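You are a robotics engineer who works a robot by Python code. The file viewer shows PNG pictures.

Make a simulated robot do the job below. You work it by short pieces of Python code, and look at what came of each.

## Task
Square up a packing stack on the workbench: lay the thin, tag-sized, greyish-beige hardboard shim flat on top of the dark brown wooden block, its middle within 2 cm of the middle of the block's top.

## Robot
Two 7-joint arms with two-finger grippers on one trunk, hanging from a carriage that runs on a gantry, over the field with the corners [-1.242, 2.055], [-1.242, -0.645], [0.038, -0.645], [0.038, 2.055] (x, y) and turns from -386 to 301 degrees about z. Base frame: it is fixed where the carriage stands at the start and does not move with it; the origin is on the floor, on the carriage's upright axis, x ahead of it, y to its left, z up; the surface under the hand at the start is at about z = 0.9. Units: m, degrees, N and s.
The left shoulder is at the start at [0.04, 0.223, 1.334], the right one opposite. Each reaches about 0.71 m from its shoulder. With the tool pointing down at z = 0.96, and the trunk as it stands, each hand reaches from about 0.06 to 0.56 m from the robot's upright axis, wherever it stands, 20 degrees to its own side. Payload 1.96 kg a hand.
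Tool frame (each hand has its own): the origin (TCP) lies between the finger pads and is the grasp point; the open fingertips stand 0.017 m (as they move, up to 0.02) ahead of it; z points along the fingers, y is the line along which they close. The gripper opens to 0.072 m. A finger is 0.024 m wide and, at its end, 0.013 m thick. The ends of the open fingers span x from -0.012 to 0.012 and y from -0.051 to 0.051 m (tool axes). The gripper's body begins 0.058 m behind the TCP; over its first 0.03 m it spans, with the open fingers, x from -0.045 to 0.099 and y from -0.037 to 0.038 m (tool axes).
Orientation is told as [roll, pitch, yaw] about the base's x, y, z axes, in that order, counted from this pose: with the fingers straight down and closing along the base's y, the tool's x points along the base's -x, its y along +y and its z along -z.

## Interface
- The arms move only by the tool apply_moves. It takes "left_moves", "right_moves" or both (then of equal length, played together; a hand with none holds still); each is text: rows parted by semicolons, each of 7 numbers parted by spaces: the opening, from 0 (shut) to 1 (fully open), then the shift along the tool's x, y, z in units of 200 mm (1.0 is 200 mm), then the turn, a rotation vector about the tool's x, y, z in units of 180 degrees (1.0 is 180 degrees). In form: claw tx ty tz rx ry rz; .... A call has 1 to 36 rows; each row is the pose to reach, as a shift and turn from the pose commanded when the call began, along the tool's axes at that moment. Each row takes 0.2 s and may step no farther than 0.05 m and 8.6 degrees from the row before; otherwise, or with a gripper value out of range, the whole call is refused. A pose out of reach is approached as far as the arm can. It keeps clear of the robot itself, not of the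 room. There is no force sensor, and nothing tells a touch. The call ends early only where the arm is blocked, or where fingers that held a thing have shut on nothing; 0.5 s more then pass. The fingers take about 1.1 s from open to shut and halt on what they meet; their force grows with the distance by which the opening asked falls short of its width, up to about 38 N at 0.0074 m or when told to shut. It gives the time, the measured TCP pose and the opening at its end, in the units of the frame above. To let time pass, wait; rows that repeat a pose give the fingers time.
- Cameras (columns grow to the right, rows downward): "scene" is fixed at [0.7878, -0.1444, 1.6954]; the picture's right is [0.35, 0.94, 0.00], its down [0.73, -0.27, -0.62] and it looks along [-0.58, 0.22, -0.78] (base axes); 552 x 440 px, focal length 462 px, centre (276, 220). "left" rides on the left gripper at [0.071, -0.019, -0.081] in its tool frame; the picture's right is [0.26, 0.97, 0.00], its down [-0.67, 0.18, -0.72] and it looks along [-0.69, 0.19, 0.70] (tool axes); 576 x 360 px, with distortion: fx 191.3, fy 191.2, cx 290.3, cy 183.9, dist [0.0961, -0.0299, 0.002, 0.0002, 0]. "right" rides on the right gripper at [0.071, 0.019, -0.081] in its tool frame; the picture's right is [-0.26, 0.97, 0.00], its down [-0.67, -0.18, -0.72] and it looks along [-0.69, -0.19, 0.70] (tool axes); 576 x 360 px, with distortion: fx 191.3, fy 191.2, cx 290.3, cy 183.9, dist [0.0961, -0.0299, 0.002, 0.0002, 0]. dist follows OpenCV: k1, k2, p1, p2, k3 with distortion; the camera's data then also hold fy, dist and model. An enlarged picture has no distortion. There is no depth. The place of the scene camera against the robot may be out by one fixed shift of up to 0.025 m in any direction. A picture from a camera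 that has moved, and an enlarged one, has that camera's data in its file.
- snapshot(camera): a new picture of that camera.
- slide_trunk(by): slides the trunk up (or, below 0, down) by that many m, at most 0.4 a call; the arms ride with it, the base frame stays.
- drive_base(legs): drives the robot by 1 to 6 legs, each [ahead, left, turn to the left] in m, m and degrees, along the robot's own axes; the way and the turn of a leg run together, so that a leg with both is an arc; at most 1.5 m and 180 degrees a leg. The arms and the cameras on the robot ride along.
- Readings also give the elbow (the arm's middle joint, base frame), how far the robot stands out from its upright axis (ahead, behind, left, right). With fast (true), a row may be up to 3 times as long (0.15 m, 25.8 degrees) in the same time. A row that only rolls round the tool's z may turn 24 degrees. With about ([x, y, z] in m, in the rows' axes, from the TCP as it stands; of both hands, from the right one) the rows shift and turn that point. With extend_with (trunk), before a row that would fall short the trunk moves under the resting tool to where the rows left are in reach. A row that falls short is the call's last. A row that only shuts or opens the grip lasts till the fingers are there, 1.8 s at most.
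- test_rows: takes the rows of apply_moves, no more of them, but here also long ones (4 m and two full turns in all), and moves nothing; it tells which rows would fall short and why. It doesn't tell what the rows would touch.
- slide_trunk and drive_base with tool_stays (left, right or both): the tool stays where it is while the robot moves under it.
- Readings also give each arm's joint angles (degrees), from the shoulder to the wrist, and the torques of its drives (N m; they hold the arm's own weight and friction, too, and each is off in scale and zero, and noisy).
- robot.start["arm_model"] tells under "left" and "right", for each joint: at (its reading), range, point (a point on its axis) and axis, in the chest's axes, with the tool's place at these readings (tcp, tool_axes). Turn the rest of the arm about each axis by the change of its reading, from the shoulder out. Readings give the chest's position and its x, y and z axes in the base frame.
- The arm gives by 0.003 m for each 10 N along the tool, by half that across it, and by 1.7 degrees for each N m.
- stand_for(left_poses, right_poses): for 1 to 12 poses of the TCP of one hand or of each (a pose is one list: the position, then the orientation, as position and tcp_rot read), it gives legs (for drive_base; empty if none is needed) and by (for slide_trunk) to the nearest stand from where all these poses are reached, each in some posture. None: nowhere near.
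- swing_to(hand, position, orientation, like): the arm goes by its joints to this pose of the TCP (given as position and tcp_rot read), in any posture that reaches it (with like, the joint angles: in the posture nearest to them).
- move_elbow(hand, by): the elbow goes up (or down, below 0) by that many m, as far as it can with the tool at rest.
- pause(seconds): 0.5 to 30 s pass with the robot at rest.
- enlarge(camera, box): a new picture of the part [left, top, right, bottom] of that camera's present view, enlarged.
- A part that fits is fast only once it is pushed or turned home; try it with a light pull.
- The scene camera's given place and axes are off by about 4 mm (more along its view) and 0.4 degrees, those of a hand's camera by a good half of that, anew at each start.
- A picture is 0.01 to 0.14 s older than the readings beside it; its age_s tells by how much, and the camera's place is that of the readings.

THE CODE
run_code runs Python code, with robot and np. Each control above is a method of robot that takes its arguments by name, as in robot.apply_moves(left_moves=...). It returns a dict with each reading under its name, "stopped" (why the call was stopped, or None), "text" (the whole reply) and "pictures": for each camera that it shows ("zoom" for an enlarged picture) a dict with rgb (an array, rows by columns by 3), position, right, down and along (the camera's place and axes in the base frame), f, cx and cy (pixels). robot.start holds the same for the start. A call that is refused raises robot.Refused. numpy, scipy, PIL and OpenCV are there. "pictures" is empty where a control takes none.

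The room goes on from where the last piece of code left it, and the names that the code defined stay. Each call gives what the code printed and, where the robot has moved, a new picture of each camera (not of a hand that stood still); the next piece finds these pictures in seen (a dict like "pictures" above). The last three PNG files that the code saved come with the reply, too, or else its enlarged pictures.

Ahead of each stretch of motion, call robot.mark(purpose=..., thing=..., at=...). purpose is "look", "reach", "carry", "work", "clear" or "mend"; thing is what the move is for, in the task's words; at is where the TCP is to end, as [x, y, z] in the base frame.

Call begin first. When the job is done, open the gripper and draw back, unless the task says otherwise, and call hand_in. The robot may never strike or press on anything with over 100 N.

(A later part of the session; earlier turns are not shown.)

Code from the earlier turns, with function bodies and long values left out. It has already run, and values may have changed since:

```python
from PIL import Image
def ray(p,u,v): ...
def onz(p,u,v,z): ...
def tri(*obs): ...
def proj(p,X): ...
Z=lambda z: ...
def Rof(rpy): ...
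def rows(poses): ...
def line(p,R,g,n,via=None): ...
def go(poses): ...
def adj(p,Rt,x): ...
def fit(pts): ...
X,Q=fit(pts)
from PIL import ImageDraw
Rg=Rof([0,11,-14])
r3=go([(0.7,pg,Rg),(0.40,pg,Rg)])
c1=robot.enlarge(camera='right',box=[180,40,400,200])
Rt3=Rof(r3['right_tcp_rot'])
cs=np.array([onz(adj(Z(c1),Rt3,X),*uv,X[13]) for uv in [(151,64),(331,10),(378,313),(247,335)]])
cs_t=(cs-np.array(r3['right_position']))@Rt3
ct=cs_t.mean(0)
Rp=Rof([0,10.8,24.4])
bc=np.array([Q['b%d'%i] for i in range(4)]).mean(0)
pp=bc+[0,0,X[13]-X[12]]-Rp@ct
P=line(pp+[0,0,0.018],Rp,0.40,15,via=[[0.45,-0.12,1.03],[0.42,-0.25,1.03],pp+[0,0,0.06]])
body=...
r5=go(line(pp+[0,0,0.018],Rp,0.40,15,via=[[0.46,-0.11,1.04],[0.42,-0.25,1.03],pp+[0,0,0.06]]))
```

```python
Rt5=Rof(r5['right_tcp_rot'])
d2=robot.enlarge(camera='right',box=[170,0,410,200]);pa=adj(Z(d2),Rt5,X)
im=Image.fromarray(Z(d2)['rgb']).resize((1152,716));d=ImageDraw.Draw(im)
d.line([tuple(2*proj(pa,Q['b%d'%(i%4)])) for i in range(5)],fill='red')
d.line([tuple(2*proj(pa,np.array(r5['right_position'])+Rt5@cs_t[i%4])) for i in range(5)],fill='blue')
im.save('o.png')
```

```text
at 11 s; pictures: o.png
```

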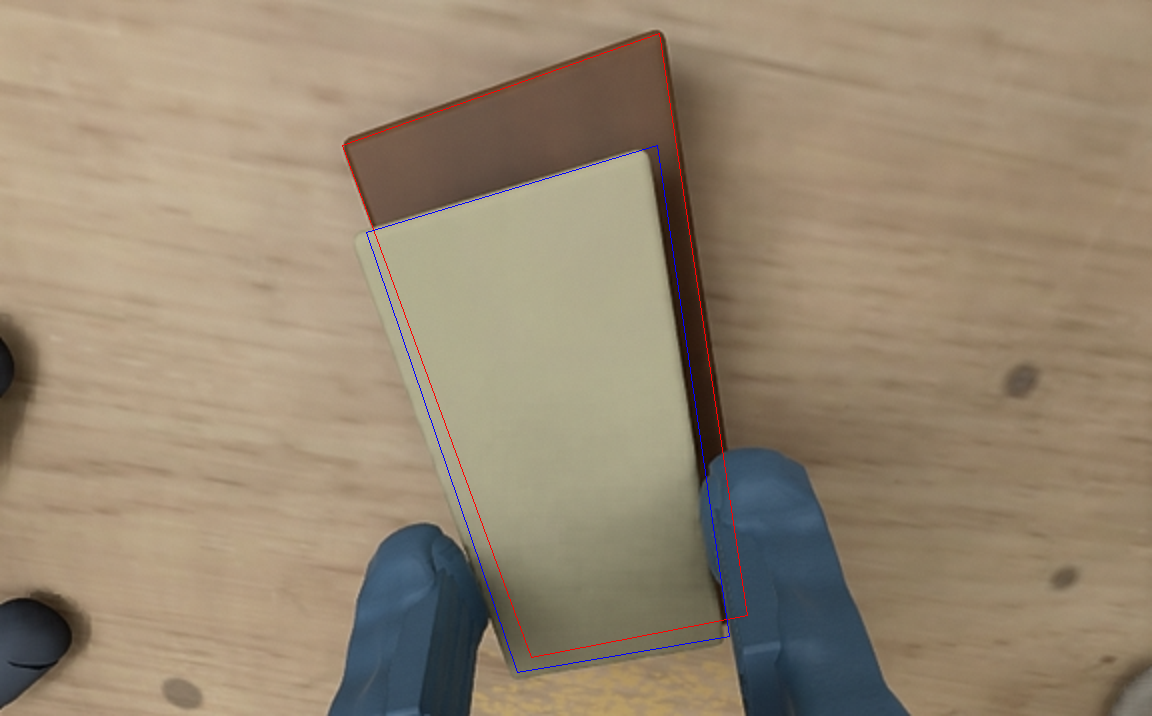

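```python
pf=pp+0.0013*Rp[:,1]+[0,0,-0.0005]
robot.mark(purpose='carry',thing='greyish-beige hardboard shim',at=[float(v) for v in pf])
r6=go(line(pf,Rp,0.40,4))
e1=robot.enlarge(camera='right',box=[170,10,410,210])
e2=robot.enlarge(camera='scene',box=[80,250,175,330])
```

```text
stopped None
time 12.4
right_position [0.2787, -0.2497, 0.9563]
right_tcp_rot [-0.1, 10.8, 24.4]
right_opening 0.0399
right_joint angles [110.4, 4.0, 2.0, 113.3, 8.2, -6.6, -27.5]
right_joint torques [12.18, -0.34, 0.19, -1.18, 0.06, -0.01, -0.03]
right_elbow [0.2946, -0.2404, 1.3991]
chest position [0.0001, -0.0009, 1.3349]
at 12 s; pictures: scene, right, 037_zoom.png, 038_zoom.png
```

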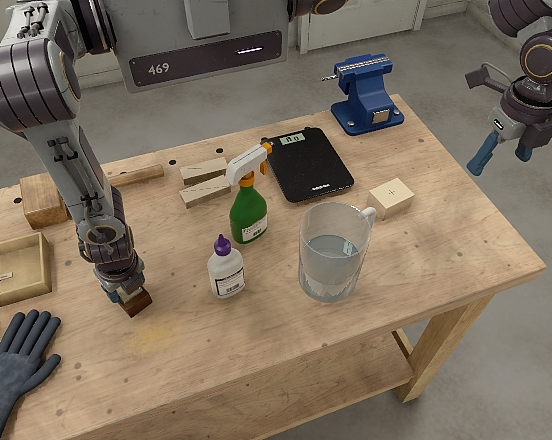

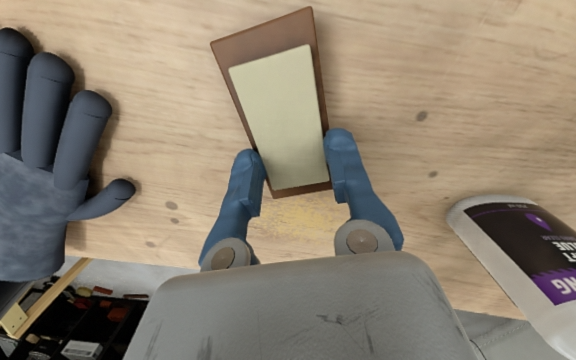

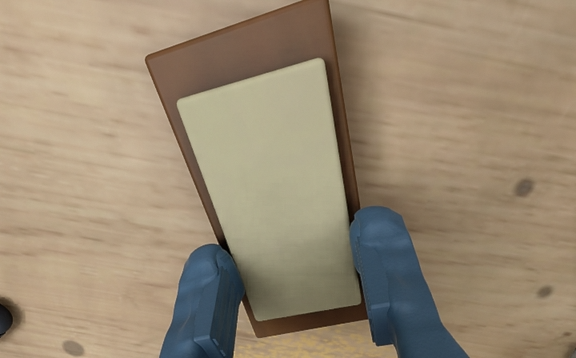

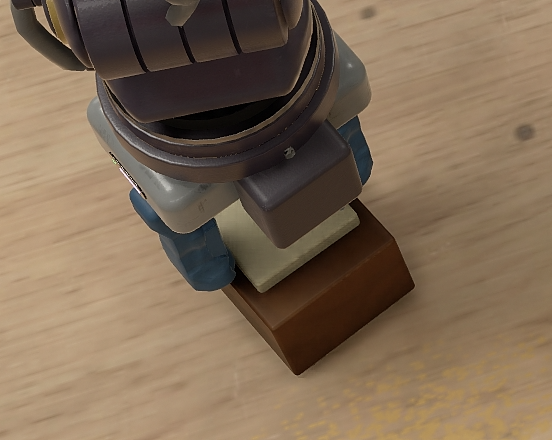

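```python
pf2=pf+[0,0,-0.0015]
robot.mark(purpose='carry',thing='greyish-beige hardboard shim',at=[float(v) for v in pf2])
r7=go([(0.40,pf2,Rp)])
pe=pf2+[0,-0.02,0.13]
robot.mark(purpose='clear',thing='greyish-beige hardboard shim',at=[float(v) for v in pe])
up=[(0.8,p,R) for g,p,R in line(pe,Rp,0.8,7,via=[pf2+[0,0,0.08]])]
r8=go([(0.8,pf2,Rp)]+up)
f1=robot.enlarge(camera='right',box=[190,0,370,140])
f2=robot.enlarge(camera='scene',box=[80,250,175,330])
```

```text
stopped None
time 12.8
right_position [0.2788, -0.2497, 0.9563]
right_tcp_rot [0.0, 10.8, 24.4]
right_opening 0.0399
right_joint angles [110.4, 4.0, 2.0, 113.3, 8.2, -6.6, -27.5]
right_joint torques [11.12, 0.07, -0.27, -1.59, 0.03, 0.31, -0.04]
right_elbow [0.2946, -0.2404, 1.3991]
chest position [0.0001, -0.001, 1.3349]
stopped None
time 15.6
right_position [0.2775, -0.2675, 1.0805]
right_tcp_rot [0.0, 10.8, 24.4]
right_opening 0.0573
right_joint angles [139.7, 5.9, -2.4, 128.6, 8.8, -20.1, -32.1]
right_joint torques [12.45, -0.7, -0.25, -2.21, 0.26, -0.36, -0.05]
right_elbow [0.2275, -0.2486, 1.5117]
chest position [0.0001, -0.0008, 1.3347]
at 16 s; pictures: scene, right, 042_zoom.png, 043_zoom.png
```

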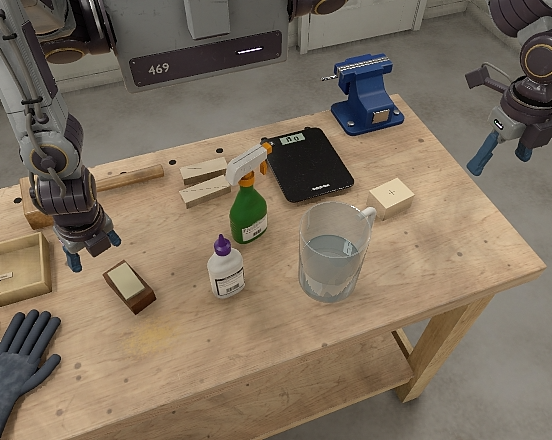

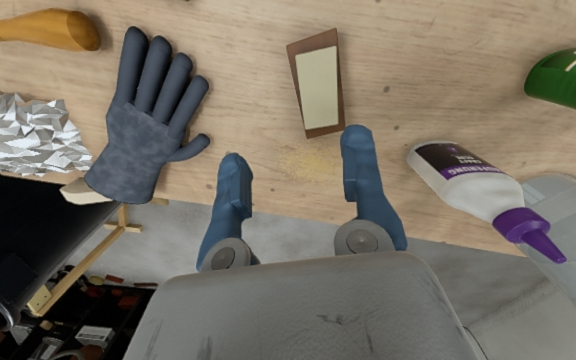

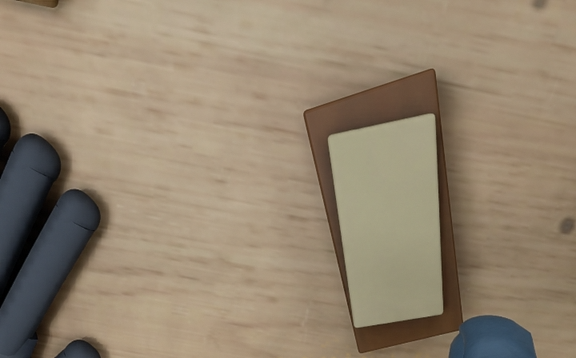

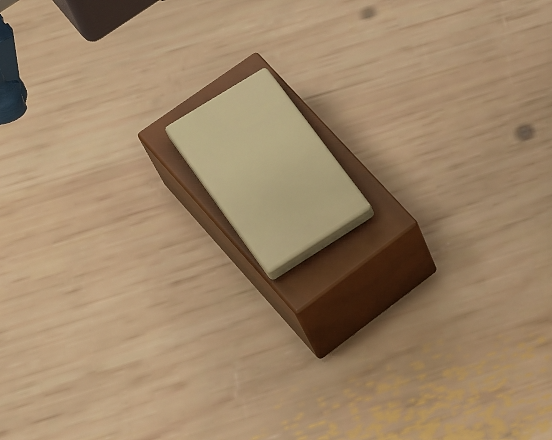

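```python
Rt8=Rof(r8['right_tcp_rot'])
def desc(p,uvs,z):
    c=np.array([onz(p,*uv,z) for uv in uvs]);d=(c[2]+c[3]-c[0]-c[1])/2;w=(c[1]+c[2]-c[0]-c[3])/2
    print(c.mean(0),round(np.linalg.norm(d),4),round(np.linalg.norm(w),4),round(np.degrees(np.arctan2(d[1],d[0])),1));return c.mean(0)
for p,b,s in [(adj(Z(f2),None,X),[(137,134),(257,52),(416,222),(296,314)],[(165,128),(266,68),(370,206),(270,274)]),(adj(Z(f1),Rt8,X),[(303,112),(435,68),(464,329),(359,353)],[(328,136),(435,113),(443,314),(355,328)])]:
    B=desc(p,b,0.9341);Sx=desc(p,s,0.9395);print('offset',np.linalg.norm((B-Sx)[:2]),'block moved',np.linalg.norm(B-bc))
```

```text
[ 0.2588 -0.2481  0.9341] 0.099 0.0493 24.3
[ 0.2573 -0.2493  0.9395] 0.0745 0.0393 19.7
offset 0.0019213604135979747 block moved 0.008979502102686571
[ 0.2601 -0.2487  0.9341] 0.0998 0.0501 24.5
[ 0.2597 -0.2496  0.9395] 0.0757 0.04 19.6
offset 0.000996794563739332 block moved 0.007899920569289258
at 16 s; pictures: none, as the robot has not moved
```

Request:
hand_in()

```text
Handed in.
```

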